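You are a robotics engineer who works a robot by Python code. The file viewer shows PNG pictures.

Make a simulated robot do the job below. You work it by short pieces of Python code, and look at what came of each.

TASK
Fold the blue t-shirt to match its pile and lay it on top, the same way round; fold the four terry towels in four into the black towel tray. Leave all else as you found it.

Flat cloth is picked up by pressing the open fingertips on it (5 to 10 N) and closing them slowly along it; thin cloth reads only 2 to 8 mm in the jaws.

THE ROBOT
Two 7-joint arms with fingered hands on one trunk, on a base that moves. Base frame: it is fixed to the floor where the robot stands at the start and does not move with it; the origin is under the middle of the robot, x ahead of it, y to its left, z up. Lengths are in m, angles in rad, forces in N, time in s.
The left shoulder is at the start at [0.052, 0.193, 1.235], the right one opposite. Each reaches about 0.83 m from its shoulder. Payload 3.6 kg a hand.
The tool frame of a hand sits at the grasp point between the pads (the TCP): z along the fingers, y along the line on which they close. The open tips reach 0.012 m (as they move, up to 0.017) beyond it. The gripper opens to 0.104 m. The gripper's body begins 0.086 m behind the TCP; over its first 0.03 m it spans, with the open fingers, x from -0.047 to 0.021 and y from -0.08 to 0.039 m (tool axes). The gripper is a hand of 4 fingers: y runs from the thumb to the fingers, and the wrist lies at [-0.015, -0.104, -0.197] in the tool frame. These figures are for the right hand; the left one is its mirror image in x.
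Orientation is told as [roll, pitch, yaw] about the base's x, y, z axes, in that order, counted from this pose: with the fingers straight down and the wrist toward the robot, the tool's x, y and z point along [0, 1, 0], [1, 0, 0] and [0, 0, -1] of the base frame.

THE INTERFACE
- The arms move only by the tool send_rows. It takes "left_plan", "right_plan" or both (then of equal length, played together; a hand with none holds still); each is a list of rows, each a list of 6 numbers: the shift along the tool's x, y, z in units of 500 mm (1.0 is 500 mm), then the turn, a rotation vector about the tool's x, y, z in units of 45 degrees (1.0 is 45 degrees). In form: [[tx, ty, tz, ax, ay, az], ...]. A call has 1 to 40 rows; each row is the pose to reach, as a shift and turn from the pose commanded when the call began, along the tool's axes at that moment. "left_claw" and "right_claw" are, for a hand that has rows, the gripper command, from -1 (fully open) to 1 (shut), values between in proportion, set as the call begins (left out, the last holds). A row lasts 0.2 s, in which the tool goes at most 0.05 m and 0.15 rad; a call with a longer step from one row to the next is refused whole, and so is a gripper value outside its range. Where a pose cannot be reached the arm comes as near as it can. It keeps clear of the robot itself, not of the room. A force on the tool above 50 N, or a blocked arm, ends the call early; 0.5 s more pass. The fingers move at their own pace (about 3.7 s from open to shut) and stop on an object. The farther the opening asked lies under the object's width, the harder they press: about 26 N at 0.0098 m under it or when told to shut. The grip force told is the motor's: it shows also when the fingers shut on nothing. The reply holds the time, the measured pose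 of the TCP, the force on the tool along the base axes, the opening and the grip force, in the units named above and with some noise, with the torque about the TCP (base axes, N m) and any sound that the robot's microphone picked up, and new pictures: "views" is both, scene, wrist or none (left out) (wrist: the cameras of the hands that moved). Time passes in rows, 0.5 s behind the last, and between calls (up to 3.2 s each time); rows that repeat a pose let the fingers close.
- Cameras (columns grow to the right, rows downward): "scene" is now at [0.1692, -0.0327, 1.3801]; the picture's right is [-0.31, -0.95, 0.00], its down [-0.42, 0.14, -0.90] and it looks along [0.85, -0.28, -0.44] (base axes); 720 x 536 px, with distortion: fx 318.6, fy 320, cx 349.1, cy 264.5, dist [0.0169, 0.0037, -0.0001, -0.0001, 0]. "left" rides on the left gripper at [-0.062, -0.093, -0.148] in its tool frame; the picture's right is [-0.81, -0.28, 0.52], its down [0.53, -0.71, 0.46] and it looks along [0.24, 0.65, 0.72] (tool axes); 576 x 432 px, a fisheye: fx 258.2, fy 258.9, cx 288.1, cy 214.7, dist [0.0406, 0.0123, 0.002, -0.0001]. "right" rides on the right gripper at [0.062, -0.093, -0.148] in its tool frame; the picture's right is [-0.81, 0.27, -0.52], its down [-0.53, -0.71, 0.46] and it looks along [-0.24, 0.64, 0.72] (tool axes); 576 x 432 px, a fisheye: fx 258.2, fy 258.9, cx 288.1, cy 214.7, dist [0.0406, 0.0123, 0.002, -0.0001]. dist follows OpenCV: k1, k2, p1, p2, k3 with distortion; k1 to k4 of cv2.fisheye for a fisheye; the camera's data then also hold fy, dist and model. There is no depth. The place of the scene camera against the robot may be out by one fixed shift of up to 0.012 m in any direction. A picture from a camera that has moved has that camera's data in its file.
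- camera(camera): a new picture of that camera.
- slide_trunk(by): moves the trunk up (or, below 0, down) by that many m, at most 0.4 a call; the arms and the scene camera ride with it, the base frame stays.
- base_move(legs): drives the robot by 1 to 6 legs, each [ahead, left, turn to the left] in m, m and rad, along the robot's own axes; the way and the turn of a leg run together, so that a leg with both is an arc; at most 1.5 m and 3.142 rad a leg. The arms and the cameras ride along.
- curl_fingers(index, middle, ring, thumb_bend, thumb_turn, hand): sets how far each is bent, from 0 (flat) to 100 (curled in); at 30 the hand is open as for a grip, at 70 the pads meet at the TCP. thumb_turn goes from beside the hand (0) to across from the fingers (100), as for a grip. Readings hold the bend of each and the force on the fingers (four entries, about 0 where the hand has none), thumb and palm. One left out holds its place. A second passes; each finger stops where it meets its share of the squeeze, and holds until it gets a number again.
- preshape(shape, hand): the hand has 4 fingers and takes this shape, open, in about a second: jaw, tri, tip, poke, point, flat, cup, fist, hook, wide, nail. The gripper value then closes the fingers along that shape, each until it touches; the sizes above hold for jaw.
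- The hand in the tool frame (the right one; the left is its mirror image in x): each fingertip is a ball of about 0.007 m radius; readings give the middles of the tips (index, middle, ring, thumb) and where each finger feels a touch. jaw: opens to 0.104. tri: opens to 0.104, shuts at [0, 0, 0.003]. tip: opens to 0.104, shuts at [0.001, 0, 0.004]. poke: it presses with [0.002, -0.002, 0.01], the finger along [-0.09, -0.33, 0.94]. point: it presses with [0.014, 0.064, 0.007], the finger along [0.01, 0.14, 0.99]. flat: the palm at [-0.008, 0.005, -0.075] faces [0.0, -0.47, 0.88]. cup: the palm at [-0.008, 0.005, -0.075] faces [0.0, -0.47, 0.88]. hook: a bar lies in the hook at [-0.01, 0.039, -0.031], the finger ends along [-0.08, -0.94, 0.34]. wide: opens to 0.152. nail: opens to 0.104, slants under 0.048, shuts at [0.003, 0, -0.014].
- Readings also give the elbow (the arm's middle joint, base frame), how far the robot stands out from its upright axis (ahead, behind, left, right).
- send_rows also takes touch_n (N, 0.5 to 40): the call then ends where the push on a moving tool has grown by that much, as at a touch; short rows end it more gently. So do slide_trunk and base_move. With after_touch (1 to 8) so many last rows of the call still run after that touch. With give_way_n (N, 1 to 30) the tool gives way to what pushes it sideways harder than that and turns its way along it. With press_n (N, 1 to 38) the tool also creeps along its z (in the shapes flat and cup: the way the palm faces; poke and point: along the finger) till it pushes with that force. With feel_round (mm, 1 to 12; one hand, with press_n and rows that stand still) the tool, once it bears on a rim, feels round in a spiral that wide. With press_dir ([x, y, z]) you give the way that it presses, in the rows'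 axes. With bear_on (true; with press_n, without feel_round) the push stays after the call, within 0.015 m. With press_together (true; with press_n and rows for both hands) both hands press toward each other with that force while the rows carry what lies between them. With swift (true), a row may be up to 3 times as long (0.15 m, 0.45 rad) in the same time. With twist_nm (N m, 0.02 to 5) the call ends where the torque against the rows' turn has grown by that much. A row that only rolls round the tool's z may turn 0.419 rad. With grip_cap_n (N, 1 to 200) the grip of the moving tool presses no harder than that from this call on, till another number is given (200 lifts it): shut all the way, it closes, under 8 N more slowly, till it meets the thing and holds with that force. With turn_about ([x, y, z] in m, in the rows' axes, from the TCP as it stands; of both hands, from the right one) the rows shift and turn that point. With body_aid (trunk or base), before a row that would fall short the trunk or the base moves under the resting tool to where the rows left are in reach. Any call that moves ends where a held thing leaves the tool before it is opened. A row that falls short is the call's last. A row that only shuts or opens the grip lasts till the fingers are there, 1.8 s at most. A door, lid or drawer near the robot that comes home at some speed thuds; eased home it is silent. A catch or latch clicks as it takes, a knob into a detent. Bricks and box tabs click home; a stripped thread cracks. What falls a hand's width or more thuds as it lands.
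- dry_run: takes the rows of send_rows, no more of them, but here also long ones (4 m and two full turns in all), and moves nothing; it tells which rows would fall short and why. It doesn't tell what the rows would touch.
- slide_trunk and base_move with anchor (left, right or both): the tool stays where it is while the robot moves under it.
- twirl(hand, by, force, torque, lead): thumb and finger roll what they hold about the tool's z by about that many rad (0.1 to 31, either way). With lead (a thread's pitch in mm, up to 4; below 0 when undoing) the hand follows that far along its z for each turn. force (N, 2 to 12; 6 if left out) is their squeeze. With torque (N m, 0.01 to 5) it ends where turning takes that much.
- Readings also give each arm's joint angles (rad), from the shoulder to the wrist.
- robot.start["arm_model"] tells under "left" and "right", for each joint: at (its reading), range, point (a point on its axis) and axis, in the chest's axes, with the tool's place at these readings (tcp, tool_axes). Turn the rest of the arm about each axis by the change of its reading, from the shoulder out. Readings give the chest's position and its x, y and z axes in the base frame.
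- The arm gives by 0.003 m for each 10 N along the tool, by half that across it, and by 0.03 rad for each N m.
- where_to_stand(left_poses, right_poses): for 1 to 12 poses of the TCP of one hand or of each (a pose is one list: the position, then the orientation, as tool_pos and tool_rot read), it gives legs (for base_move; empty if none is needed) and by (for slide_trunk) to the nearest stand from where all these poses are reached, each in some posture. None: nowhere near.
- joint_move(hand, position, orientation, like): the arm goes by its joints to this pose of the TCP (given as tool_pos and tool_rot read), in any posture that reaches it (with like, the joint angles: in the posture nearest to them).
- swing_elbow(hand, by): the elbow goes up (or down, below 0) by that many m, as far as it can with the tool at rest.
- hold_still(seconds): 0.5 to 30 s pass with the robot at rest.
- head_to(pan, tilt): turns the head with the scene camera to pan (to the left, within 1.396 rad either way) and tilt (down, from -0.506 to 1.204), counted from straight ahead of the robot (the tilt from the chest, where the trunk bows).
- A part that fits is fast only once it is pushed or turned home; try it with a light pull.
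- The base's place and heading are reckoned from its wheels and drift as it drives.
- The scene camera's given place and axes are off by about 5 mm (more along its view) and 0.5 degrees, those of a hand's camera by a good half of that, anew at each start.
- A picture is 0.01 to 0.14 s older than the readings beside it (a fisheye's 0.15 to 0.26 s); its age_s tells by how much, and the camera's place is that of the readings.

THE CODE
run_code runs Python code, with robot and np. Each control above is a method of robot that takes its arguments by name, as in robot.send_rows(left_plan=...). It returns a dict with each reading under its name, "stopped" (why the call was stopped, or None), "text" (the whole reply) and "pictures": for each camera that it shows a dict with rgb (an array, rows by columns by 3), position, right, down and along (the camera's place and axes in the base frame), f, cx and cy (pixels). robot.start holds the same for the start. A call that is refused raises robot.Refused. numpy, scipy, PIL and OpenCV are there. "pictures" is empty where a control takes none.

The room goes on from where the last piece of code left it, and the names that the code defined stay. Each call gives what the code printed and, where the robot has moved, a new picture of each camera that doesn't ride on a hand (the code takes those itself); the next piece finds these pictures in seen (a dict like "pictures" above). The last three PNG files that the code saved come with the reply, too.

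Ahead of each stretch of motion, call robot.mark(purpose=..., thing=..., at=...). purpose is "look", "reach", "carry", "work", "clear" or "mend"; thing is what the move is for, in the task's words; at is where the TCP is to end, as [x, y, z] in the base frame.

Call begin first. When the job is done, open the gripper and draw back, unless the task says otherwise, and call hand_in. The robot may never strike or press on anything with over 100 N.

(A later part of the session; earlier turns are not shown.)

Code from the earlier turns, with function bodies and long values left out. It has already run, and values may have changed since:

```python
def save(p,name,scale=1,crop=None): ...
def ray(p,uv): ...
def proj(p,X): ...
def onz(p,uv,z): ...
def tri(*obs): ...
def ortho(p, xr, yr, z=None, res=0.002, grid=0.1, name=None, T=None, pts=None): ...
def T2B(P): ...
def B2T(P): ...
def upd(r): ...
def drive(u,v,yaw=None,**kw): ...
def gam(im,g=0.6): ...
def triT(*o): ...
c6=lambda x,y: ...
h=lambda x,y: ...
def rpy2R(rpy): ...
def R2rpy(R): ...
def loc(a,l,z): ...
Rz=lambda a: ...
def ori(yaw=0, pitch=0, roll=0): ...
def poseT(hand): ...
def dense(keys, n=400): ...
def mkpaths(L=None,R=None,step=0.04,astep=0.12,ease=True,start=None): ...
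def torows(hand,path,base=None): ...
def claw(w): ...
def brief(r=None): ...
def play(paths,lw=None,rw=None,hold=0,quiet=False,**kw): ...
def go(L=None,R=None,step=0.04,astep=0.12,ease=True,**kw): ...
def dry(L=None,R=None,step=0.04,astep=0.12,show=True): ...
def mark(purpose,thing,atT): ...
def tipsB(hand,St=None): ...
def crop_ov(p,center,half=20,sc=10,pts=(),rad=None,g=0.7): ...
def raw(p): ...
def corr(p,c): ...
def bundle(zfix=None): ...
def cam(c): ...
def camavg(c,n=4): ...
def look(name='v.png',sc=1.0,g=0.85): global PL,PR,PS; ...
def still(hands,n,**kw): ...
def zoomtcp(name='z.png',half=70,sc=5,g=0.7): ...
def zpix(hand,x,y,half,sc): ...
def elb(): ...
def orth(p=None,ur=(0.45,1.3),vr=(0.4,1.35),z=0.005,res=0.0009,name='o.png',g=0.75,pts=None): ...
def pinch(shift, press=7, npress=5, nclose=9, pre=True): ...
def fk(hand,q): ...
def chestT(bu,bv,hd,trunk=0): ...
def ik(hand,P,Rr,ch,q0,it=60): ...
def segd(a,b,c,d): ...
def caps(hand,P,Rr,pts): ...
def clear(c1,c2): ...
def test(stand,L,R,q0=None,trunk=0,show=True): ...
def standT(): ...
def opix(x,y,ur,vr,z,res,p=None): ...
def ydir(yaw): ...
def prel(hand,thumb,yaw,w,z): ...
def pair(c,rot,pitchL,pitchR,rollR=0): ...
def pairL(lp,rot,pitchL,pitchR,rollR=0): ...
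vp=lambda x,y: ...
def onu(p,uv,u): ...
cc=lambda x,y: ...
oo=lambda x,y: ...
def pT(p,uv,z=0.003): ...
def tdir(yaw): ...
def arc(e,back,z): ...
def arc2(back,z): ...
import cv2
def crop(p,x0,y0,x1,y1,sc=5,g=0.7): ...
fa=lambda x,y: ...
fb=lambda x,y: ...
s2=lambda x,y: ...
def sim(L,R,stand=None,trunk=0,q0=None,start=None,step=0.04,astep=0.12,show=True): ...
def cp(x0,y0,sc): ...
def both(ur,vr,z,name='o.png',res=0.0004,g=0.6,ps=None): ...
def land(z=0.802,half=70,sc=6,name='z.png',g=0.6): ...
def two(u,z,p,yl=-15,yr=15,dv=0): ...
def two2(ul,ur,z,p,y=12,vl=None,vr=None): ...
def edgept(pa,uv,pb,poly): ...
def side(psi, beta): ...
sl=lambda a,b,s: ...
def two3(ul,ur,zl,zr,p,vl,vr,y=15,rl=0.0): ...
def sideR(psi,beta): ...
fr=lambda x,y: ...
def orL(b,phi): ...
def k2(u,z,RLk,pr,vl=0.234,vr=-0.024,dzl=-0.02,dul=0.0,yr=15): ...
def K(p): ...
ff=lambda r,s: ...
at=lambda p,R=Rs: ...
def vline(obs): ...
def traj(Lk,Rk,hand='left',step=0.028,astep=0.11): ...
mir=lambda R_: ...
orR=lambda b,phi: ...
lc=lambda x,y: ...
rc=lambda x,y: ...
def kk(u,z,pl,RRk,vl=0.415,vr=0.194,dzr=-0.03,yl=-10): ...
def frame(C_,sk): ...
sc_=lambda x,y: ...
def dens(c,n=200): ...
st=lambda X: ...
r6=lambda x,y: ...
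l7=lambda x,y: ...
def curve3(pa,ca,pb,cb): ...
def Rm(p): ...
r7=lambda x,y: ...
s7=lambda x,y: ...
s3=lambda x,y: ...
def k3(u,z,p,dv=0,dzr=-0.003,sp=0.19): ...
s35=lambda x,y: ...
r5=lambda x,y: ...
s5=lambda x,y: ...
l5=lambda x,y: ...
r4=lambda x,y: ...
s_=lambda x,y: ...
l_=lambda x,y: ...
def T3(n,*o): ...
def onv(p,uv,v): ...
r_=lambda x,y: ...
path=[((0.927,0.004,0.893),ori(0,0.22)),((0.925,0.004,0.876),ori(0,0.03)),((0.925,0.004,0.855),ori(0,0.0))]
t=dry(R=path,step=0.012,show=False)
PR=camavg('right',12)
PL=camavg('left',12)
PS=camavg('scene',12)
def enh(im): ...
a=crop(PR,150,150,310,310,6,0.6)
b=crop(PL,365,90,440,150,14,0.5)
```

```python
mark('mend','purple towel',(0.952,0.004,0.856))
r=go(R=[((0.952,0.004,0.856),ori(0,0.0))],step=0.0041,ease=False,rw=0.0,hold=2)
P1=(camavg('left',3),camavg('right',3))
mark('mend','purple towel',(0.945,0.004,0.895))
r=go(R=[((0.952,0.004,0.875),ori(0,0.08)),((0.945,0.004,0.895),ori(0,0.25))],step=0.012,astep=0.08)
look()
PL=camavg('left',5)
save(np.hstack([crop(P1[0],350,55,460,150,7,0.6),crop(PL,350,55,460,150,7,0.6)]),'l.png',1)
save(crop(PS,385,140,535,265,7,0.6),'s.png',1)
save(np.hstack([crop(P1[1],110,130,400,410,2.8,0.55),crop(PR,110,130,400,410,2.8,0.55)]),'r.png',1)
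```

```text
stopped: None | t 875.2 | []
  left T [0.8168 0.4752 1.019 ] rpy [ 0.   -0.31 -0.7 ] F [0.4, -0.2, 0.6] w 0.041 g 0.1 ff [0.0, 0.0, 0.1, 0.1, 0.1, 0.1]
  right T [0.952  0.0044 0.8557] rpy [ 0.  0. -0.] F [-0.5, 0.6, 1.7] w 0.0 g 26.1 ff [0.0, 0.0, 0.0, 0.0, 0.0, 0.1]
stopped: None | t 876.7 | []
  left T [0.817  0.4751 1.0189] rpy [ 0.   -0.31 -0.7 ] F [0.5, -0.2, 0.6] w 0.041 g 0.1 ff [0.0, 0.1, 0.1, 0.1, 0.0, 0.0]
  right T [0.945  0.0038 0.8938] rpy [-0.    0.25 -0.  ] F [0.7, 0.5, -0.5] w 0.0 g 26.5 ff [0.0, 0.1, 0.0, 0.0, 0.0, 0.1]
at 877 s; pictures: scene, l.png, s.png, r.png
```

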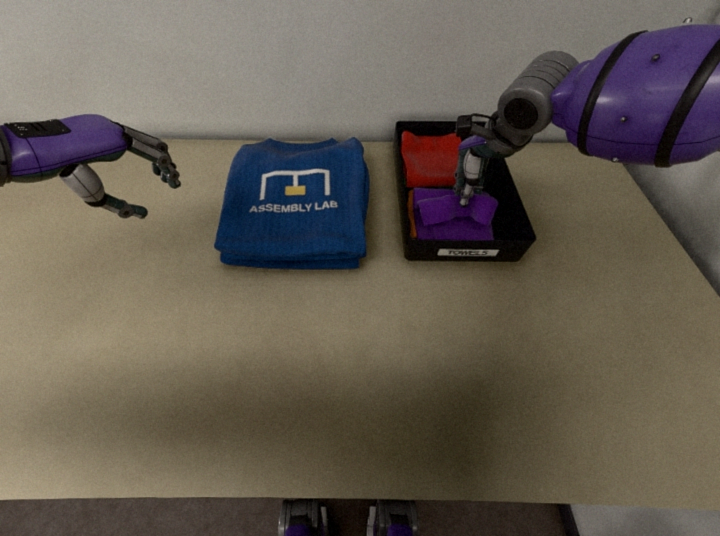

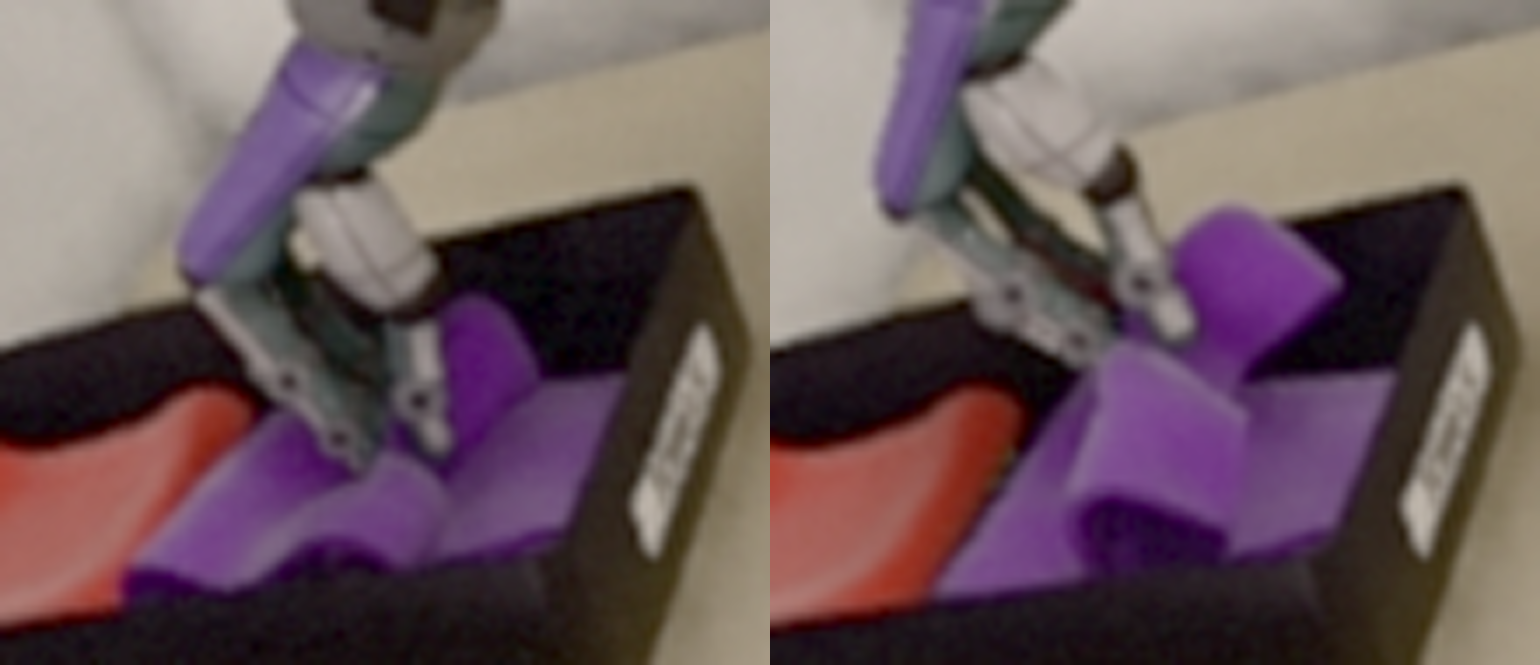

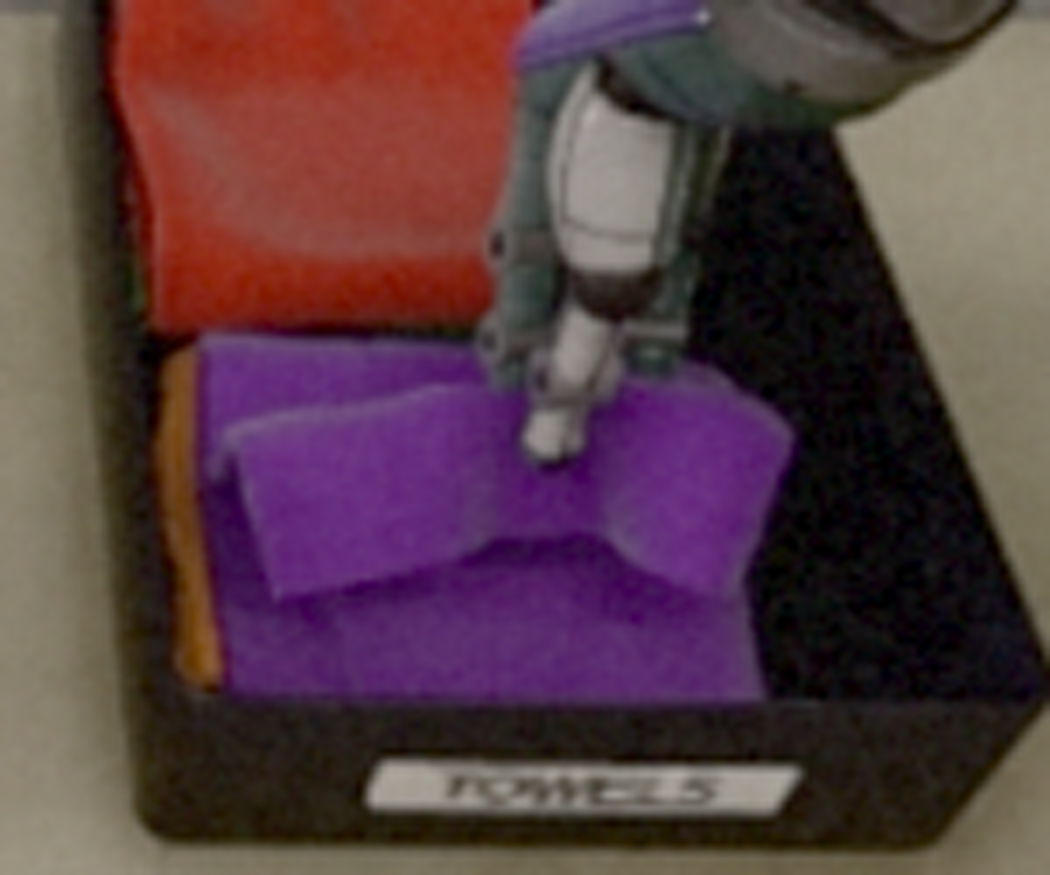

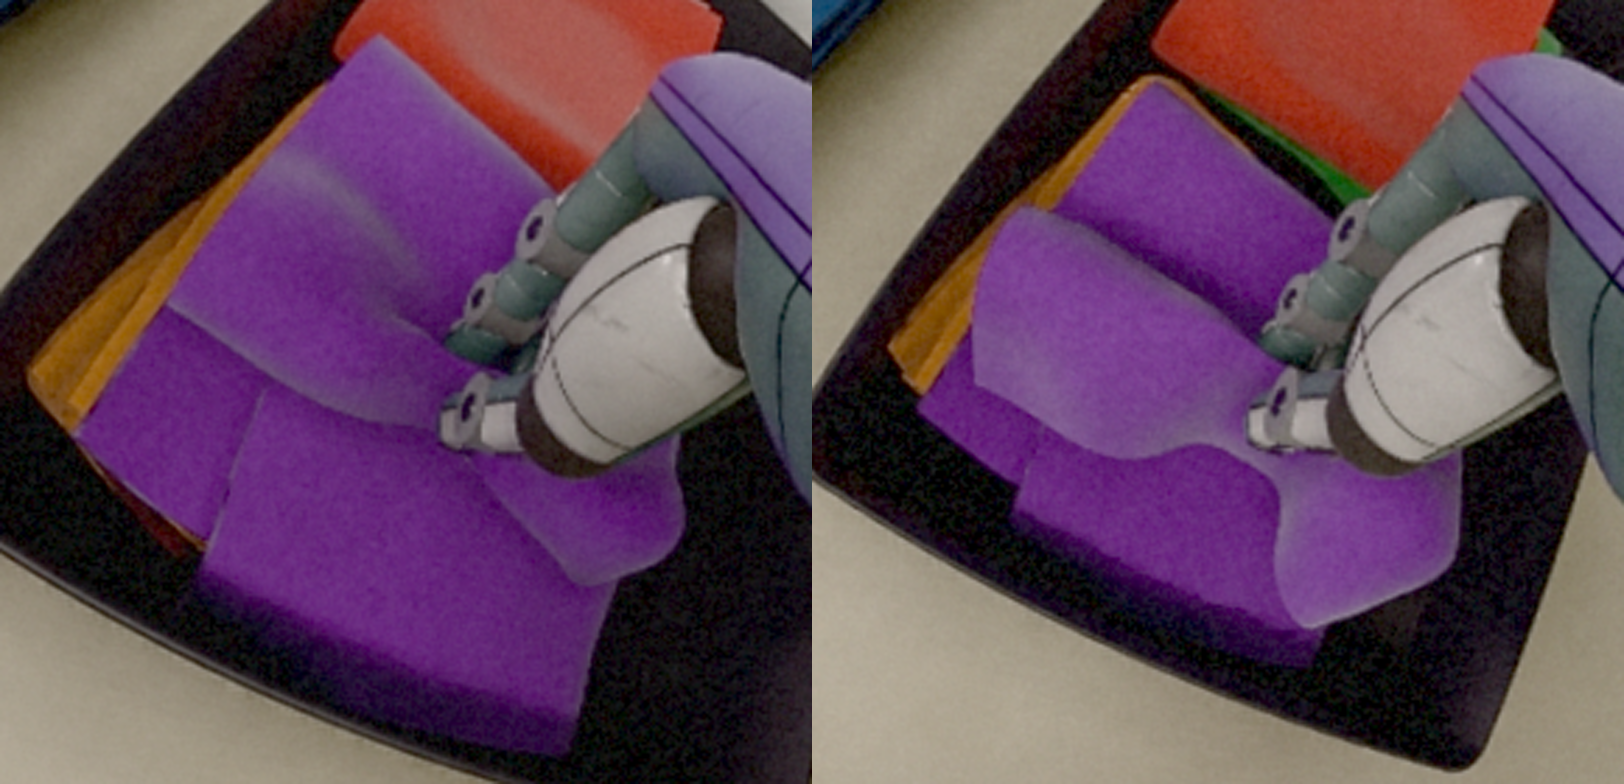

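```python
PR=camavg('right',8); PL=camavg('left',12); PS=camavg('scene',10)
save(crop(PL,365,75,445,150,13,0.5),'l.png',1)
save(crop(PS,400,175,510,250,10,0.5),'s.png',1)
save(crop(PR,120,140,380,400,4,0.5),'r.png',1)
```

```text
at 877 s; pictures: l.png, s.png, r.png
```

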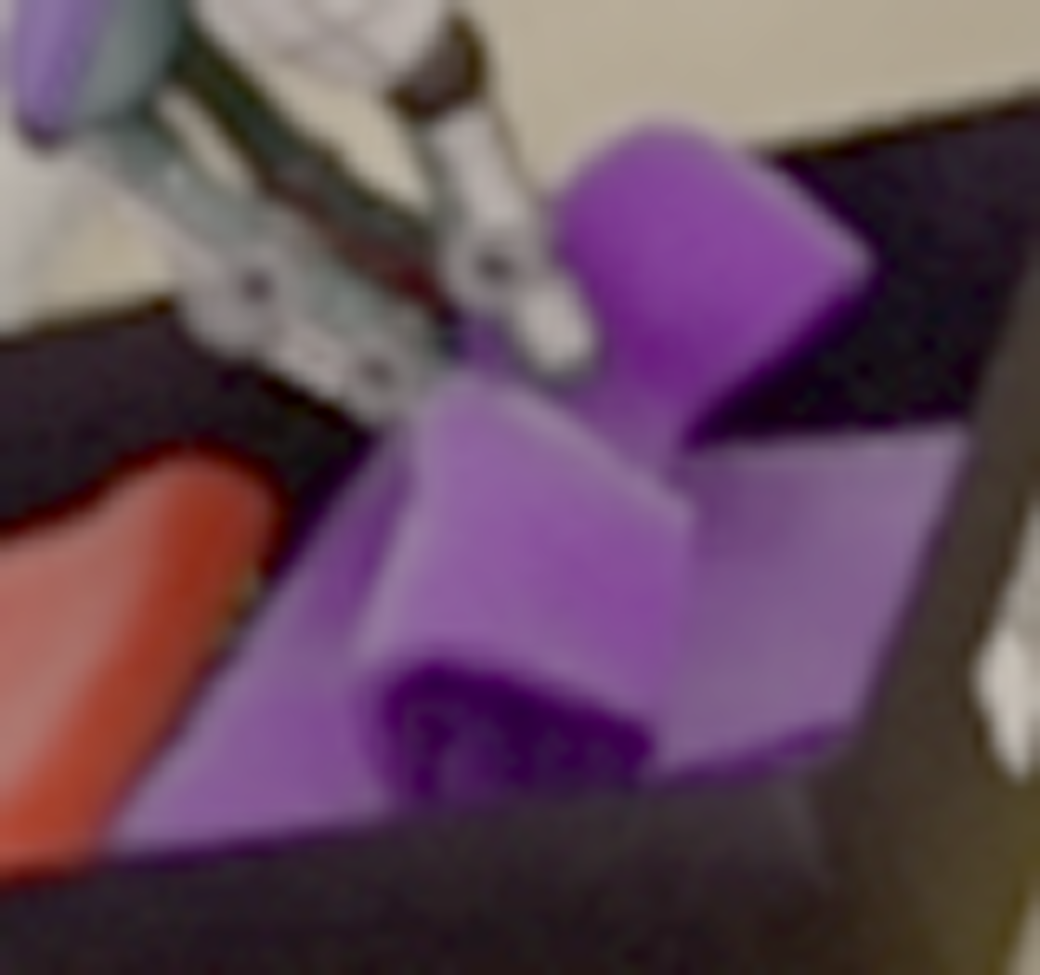

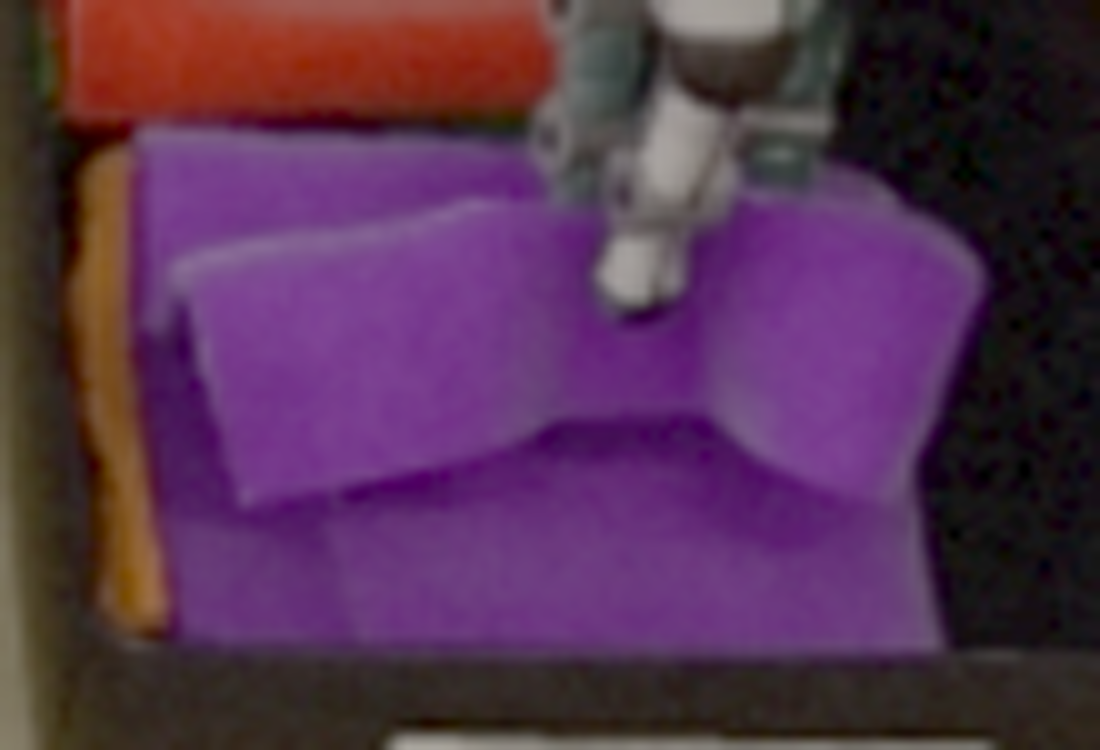

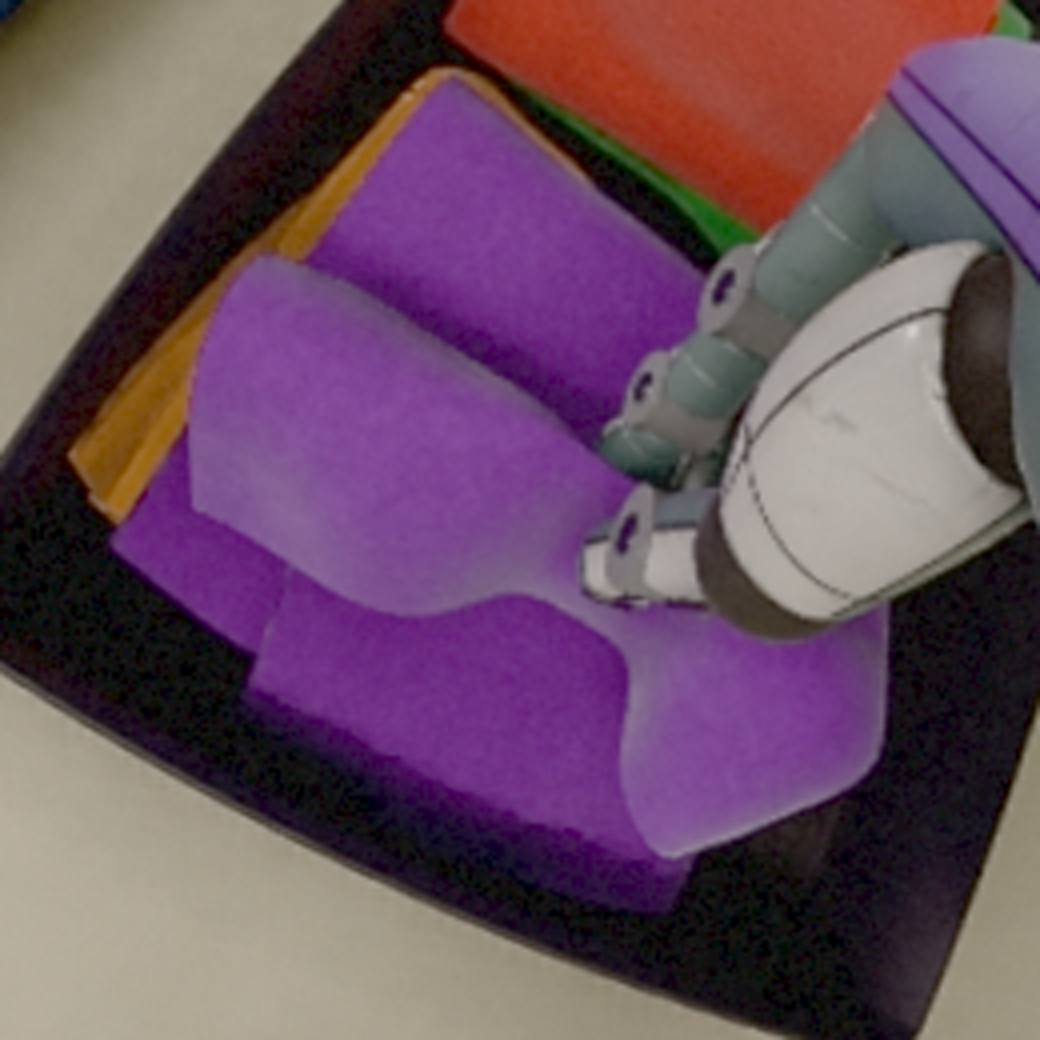

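```python
s_=lambda x,y:(400+(x+.5)/10-.5,175+(y+.5)/10-.5); r_=lambda x,y:(120+(x+.5)/4-.5,140+(y+.5)/4-.5); l_=lambda x,y:(365+(x+.5)/13-.5,75+(y+.5)/13-.5)
T3('L4 left',(PS,s_(245,505)),(PR,r_(195,505)),(PL,l_(655,745)))
T3('L4 right',(PS,s_(890,500)),(PR,r_(670,857)),(PL,l_(872,265)))
T3('fold left',(PS,s_(135,130)),(PR,r_(450,80)),(PL,l_(105,840)))
T3('ridge left',(PS,s_(175,272)),(PR,r_(255,257)),(PL,l_(385,675)))
print('edge')
curve3(PS,[s_(*q) for q in [(350,485),(450,462),(520,440),(560,420),(630,415),(700,418),(750,455),(820,487)]],PR,[r_(*q) for q in [(195,505),(290,565),(350,602),(410,616),(460,607),(510,593),(560,605),(610,637),(628,680),(622,760),(635,825),(670,857)]])
for n,p,z in [('L1 corner',(110,545),0.03),('L2 corner',(245,700),0.033),('L2 right edge top',(695,858),0.035),('right corner',(668,912),0.02),('fold mid',(700,270),0.05)]:
    print(n,np.round(pT(PR,r_(*p),z),3))
print(np.round(B2T(tipsB('right')),3))
```

```text
L4 left [0.906 0.075 0.856] 1.2
L4 right [ 0.887 -0.034  0.878] 1.7
fold left [1.013 0.081 0.853] 1.6
ridge left [0.943 0.088 0.882] 3.1
edge
[0.904 0.057 0.864] 0.5 17
[0.904 0.039 0.87 ] 0.2 34
[0.912 0.024 0.868] 0.4 49
[0.92  0.014 0.864] 0.1 60
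[ 0.923 -0.001  0.862] 0.5 72
[ 0.918 -0.011  0.867] 0.1 83
[ 0.904 -0.016  0.872] 0.2 96
[ 0.889 -0.023  0.88 ] 0.6 112
L1 corner [0.89  0.088 0.829]
L2 corner [0.876 0.047 0.832]
L2 right edge top [ 0.887 -0.063  0.834]
right corner [ 0.872 -0.071  0.819]
fold mid [1.012 0.004 0.849]
[[ 0.948  0.01   0.888]
 [ 0.948 -0.002  0.889]
 [ 0.945 -0.024  0.893]
 [ 0.929  0.006  0.893]]
at 877 s; pictures: none, as the robot has not moved
```

```python
path=[((0.929,0.006,0.889),ori(0.10,0.36)),((0.926,0.006,0.870),ori(0.10,0.36))]
t=dry(R=path+[((0.931,0.006,0.856),ori(0.10,0.0))],step=0.012,show=False); print('every row' in t)
mark('mend','purple towel',(0.926,0.006,0.870))
r=go(R=path,step=0.008,astep=0.06)
PR=camavg('right',4); PL=camavg('left',8); PS=camavg('scene',6)
save(crop(PL,365,75,445,150,13,0.5),'l.png',1)
save(crop(PS,400,175,510,250,10,0.5),'s.png',1)
save(crop(PR,120,140,380,400,4,0.5),'r.png',1)
```

```text
True
stopped: None | t 878.7 | []
  left T [0.8169 0.4752 1.0188] rpy [ 0.   -0.31 -0.7 ] F [0.5, -0.1, 0.7] w 0.041 g 0.1 ff [0.0, 0.0, 0.1, 0.0, 0.0, 0.1]
  right T [0.9258 0.006  0.8707] rpy [-0.    0.36  0.1 ] F [0.1, 0.2, 0.5] w 0.0 g 26.0 ff [0.0, 0.0, 0.0, 0.1, 0.0, 0.0]
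at 879 s; pictures: scene, l.png, s.png, r.png
```

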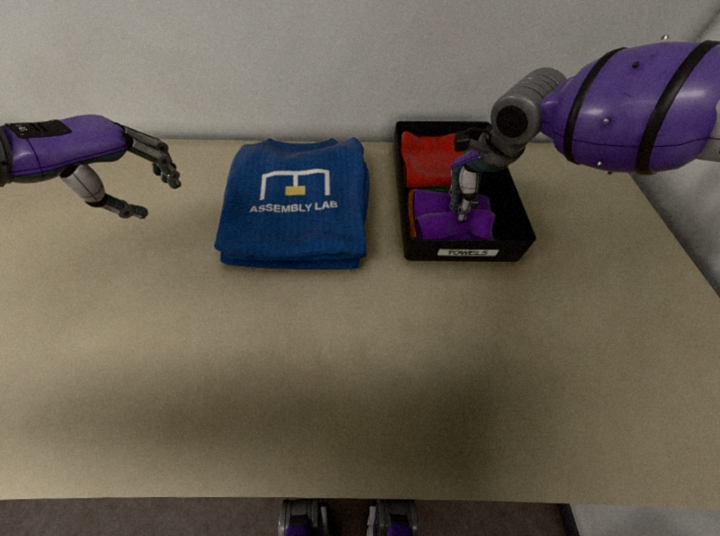

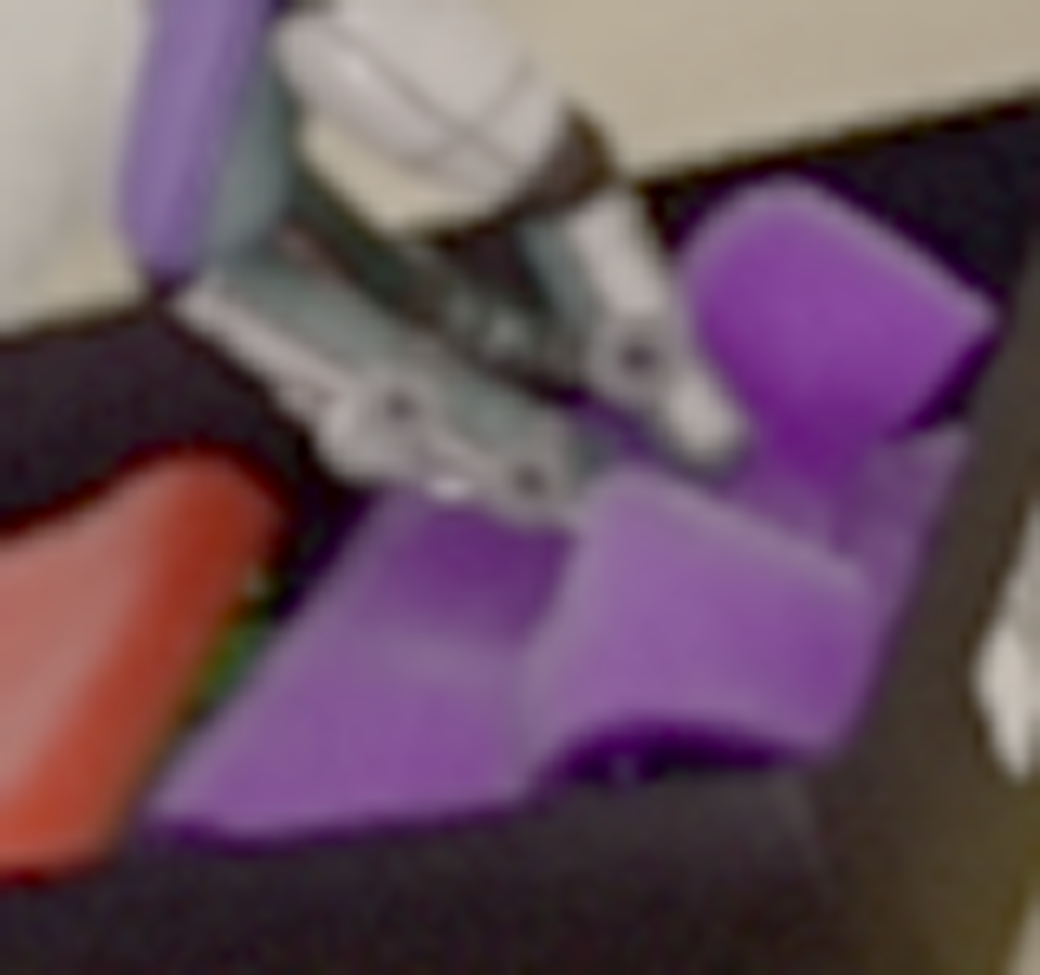

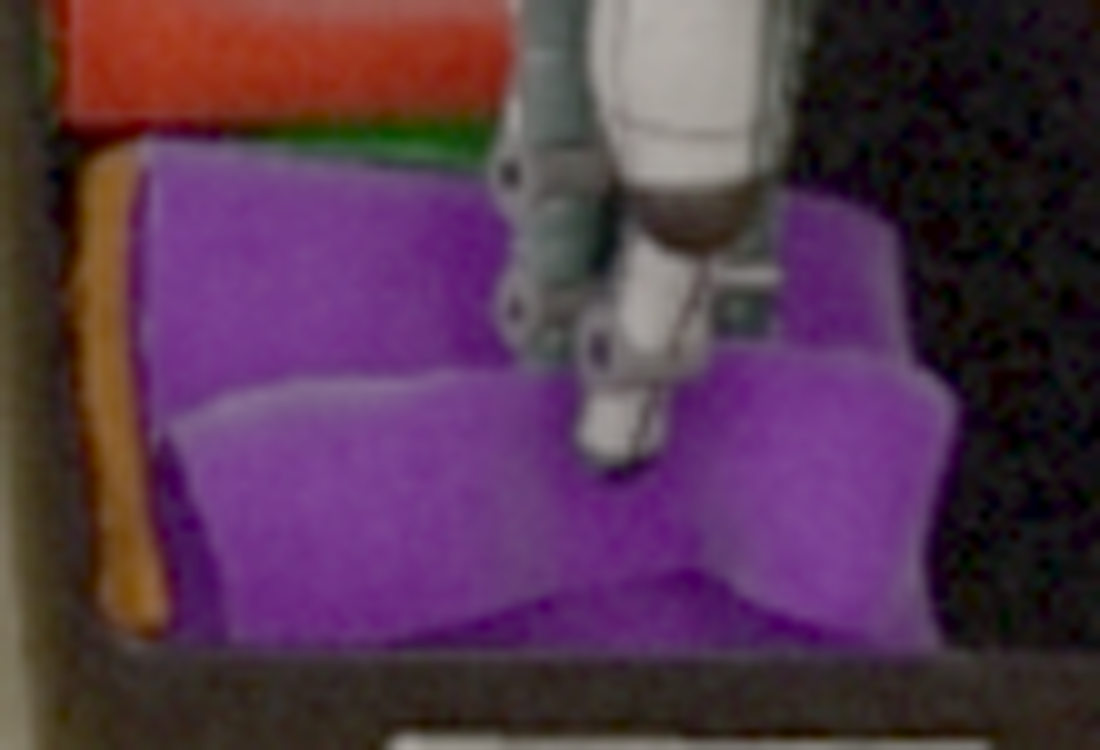

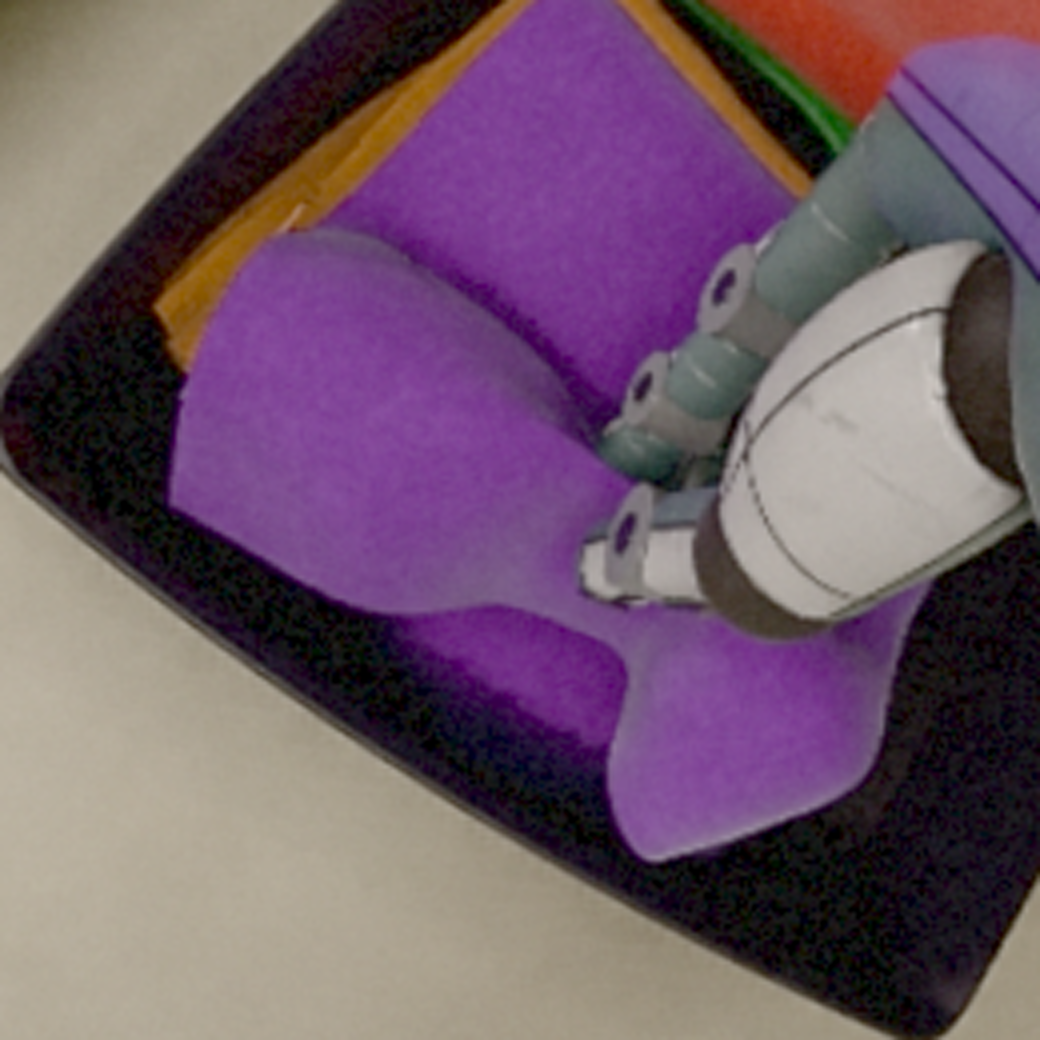

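```python
T3('L4 left',(PR,r_(168,503)),(PL,l_(825,765)))
T3('L4 right',(PR,r_(655,860)),(PL,l_(997,320)))
T3('fold left',(PS,s_(145,140)),(PL,l_(145,815)))
T3('ridge left',(PS,s_(168,432)),(PR,r_(265,240)),(PL,l_(640,715)))
curve3(PS,[s_(*q) for q in [(400,638),(480,617),(560,590),(630,575),(695,568),(750,600),(820,630)]],PR,[r_(*q) for q in [(168,503),(290,575),(350,606),(410,613),(460,607),(510,603),(560,618),(610,642),(626,685),(610,770),(622,830),(655,860)]])
for n,p,z in [('fold mid',(805,205),0.05)]:
    print(n,np.round(pT(PR,r_(*p),z),3))
print(np.round(pT(PS,s_(885,215),0.048),3))
print(np.round(B2T(tipsB('right')),3))
```

```text
L4 left [0.876 0.078 0.851] 4.7
L4 right [ 0.868 -0.032  0.865] 0.3
fold left [1.001 0.083 0.86 ] 0.2
ridge left [0.911 0.088 0.869] 8.9
[0.876 0.049 0.853] 0.4 26
[0.881 0.033 0.853] 0.1 42
[0.895 0.012 0.843] 0.1 62
[ 0.899 -0.002  0.843] 0.4 74
[ 0.896 -0.012  0.849] 0.4 84
[ 0.882 -0.017  0.856] 0.1 98
[ 0.87  -0.025  0.862] 0.3 112
fold mid [1.002 0.008 0.849]
[ 0.993 -0.072  0.847]
[[ 0.928  0.013  0.865]
 [ 0.928 -0.001  0.866]
 [ 0.928 -0.022  0.87 ]
 [ 0.91   0.007  0.872]]
at 879 s; pictures: none, as the robot has not moved
```

```python
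mark('mend','purple towel',(0.934,0.006,0.854))
r=go(R=[((0.929,0.006,0.861),ori(0.08,0.28)),((0.934,0.006,0.854),ori(0.05,0.10))],step=0.005,astep=0.05,hold=2)
print(np.round(B2T(tipsB('right')),3))
PR=camavg('right',4); PL=camavg('left',8); PS=camavg('scene',6)
save(crop(PL,365,75,445,150,13,0.5),'l.png',1)
save(crop(PS,400,175,510,250,10,0.5),'s.png',1)
save(crop(PR,120,140,380,400,4,0.5),'r.png',1)
```

```text
stopped: None | t 880.9 | []
  left T [0.8166 0.4751 1.019 ] rpy [ 0.   -0.31 -0.7 ] F [0.6, 0.1, 0.7] w 0.041 g 0.1 ff [0.0, 0.0, 0.0, 0.0, 0.1, 0.1]
  right T [0.9334 0.0062 0.8549] rpy [0.   0.1  0.06] F [-0.9, -0.1, 2.9] w 0.0 g 26.5 ff [0.1, 0.0, 0.0, 0.1, 0.0, 0.0]
[[ 0.937  0.013  0.85 ]
 [ 0.937  0.001  0.851]
 [ 0.935 -0.022  0.854]
 [ 0.92   0.007  0.853]]
at 881 s; pictures: scene, l.png, s.png, r.png
```

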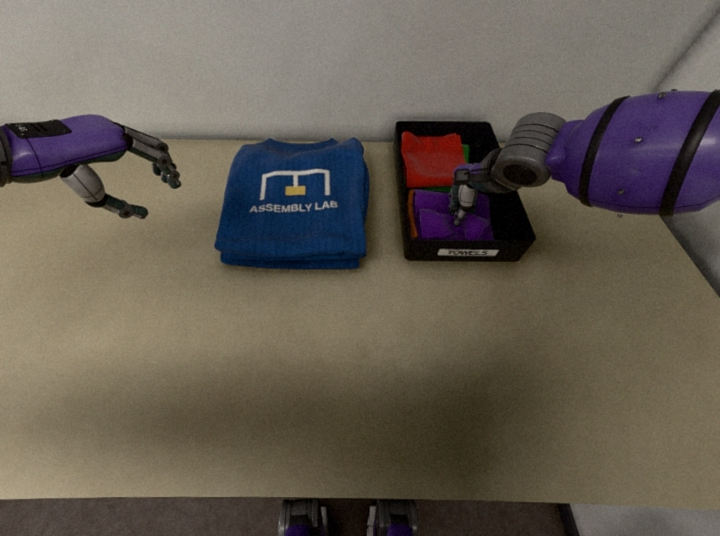

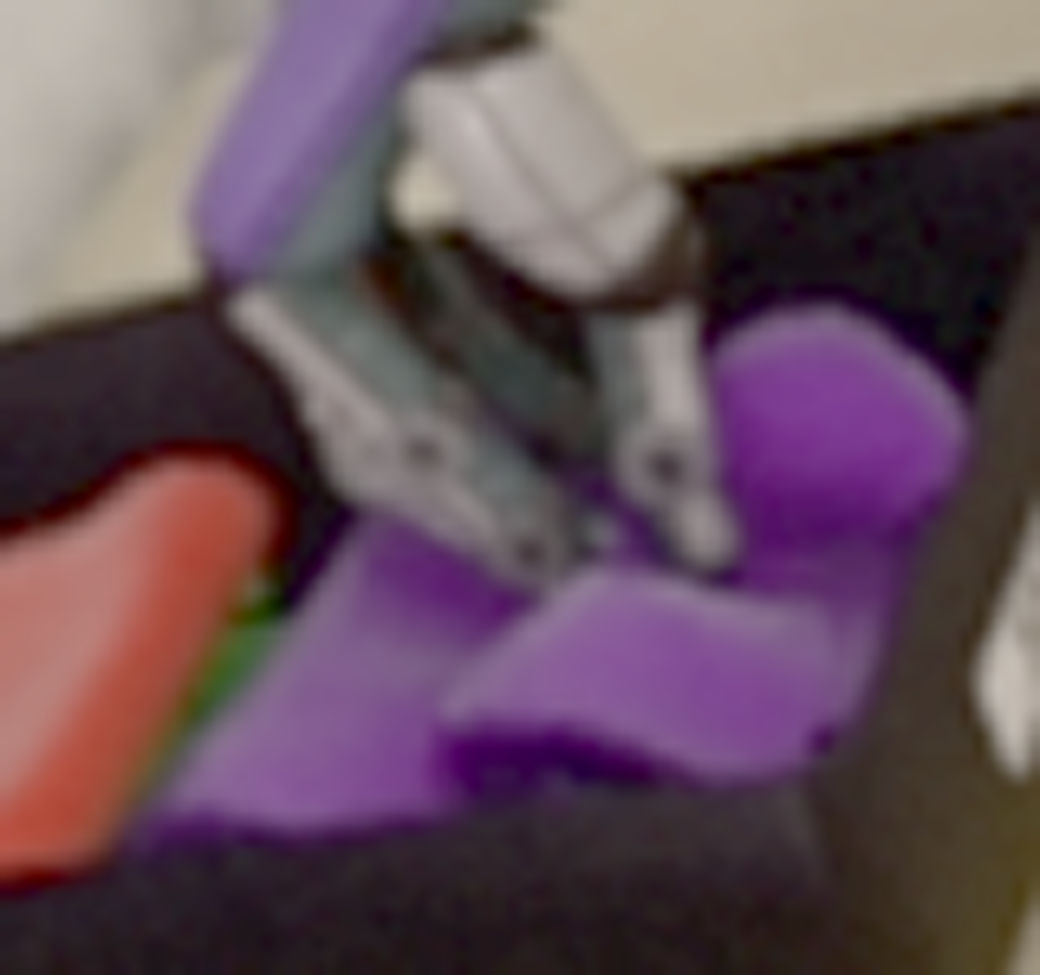

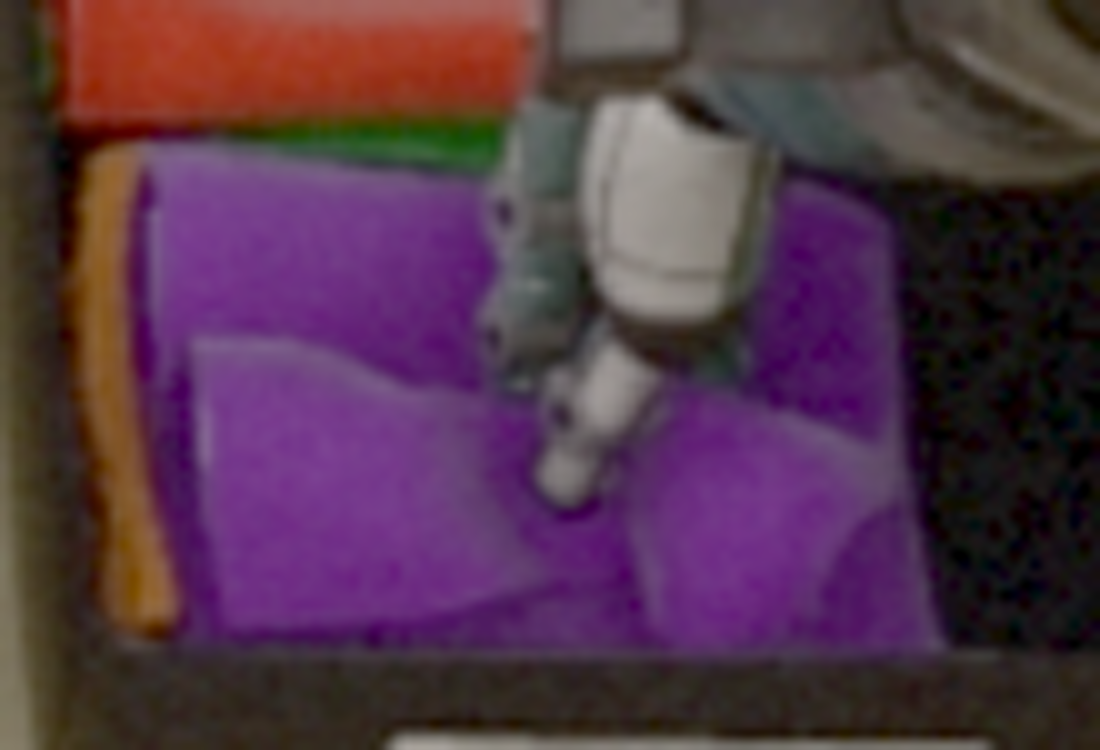

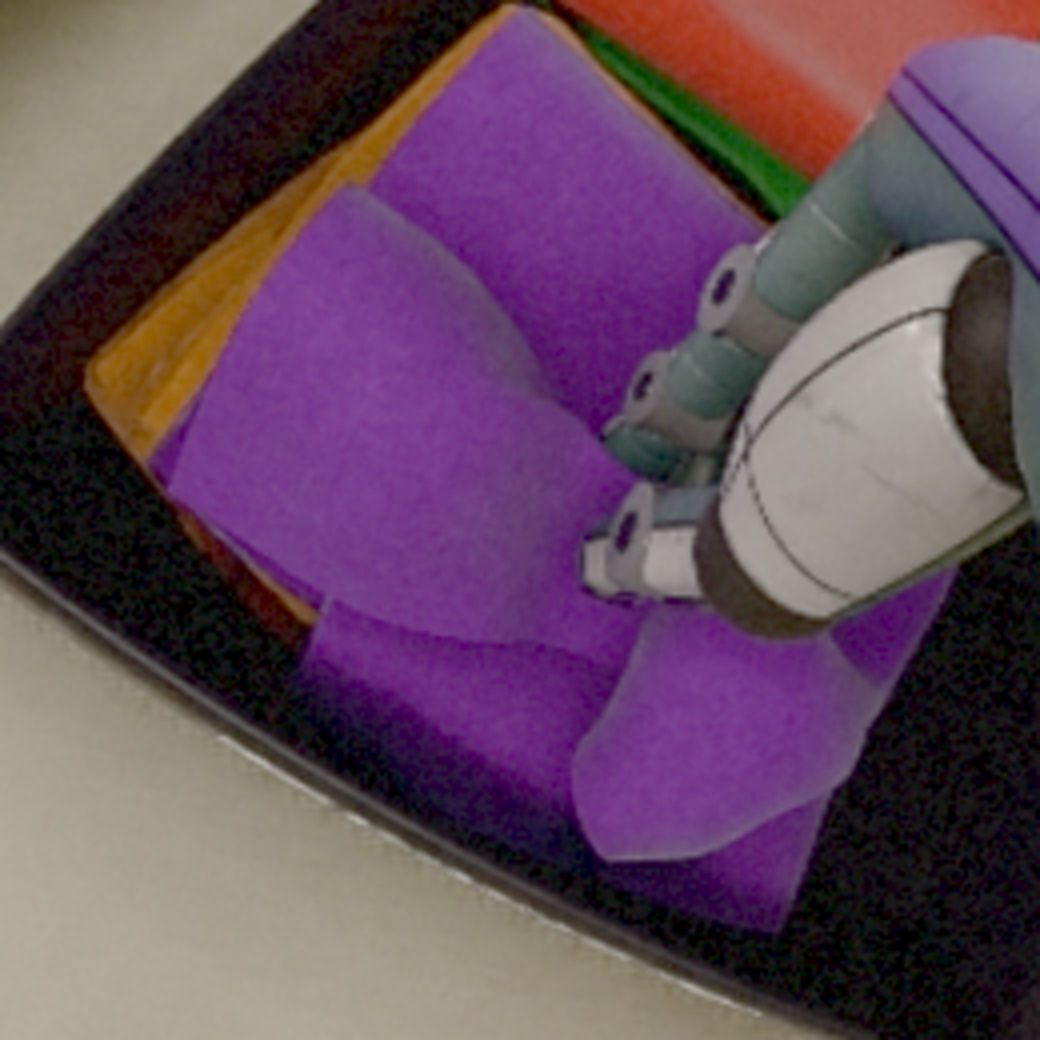

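```python
mark('mend','purple towel',(0.943,0.006,0.855))
r=go(R=[((0.936,0.006,0.8545),ori(0.05,-0.02)),((0.943,0.006,0.855),ori(0.05,-0.05))],step=0.0015,astep=0.05,ease=False,rw=0.04,hold=1)
print(np.round(B2T(tipsB('right')),3))
PR=camavg('right',4); PL=camavg('left',8); PS=camavg('scene',6)
save(crop(PL,365,75,445,150,13,0.5),'l.png',1)
save(crop(PS,400,175,510,250,10,0.5),'s.png',1)
save(crop(PR,120,120,380,400,4,0.5),'r.png',1)
```

```text
stopped: None | t 883.1 | []
  left T [0.8168 0.4751 1.019 ] rpy [ 0.   -0.31 -0.7 ] F [0.4, -0.3, 0.5] w 0.041 g 0.1 ff [0.0, 0.0, 0.0, 0.0, 0.1, 0.0]
  right T [0.9438 0.0054 0.8546] rpy [-0.   -0.05  0.05] F [0.1, 0.2, 0.5] w 0.0277 g 0.9 ff [0.1, 0.1, 0.0, 0.0, 0.0, 0.2]
[[ 0.964  0.012  0.852]
 [ 0.966 -0.004  0.852]
 [ 0.962 -0.021  0.856]
 [ 0.925  0.005  0.85 ]]
at 883 s; pictures: scene, l.png, s.png, r.png
```

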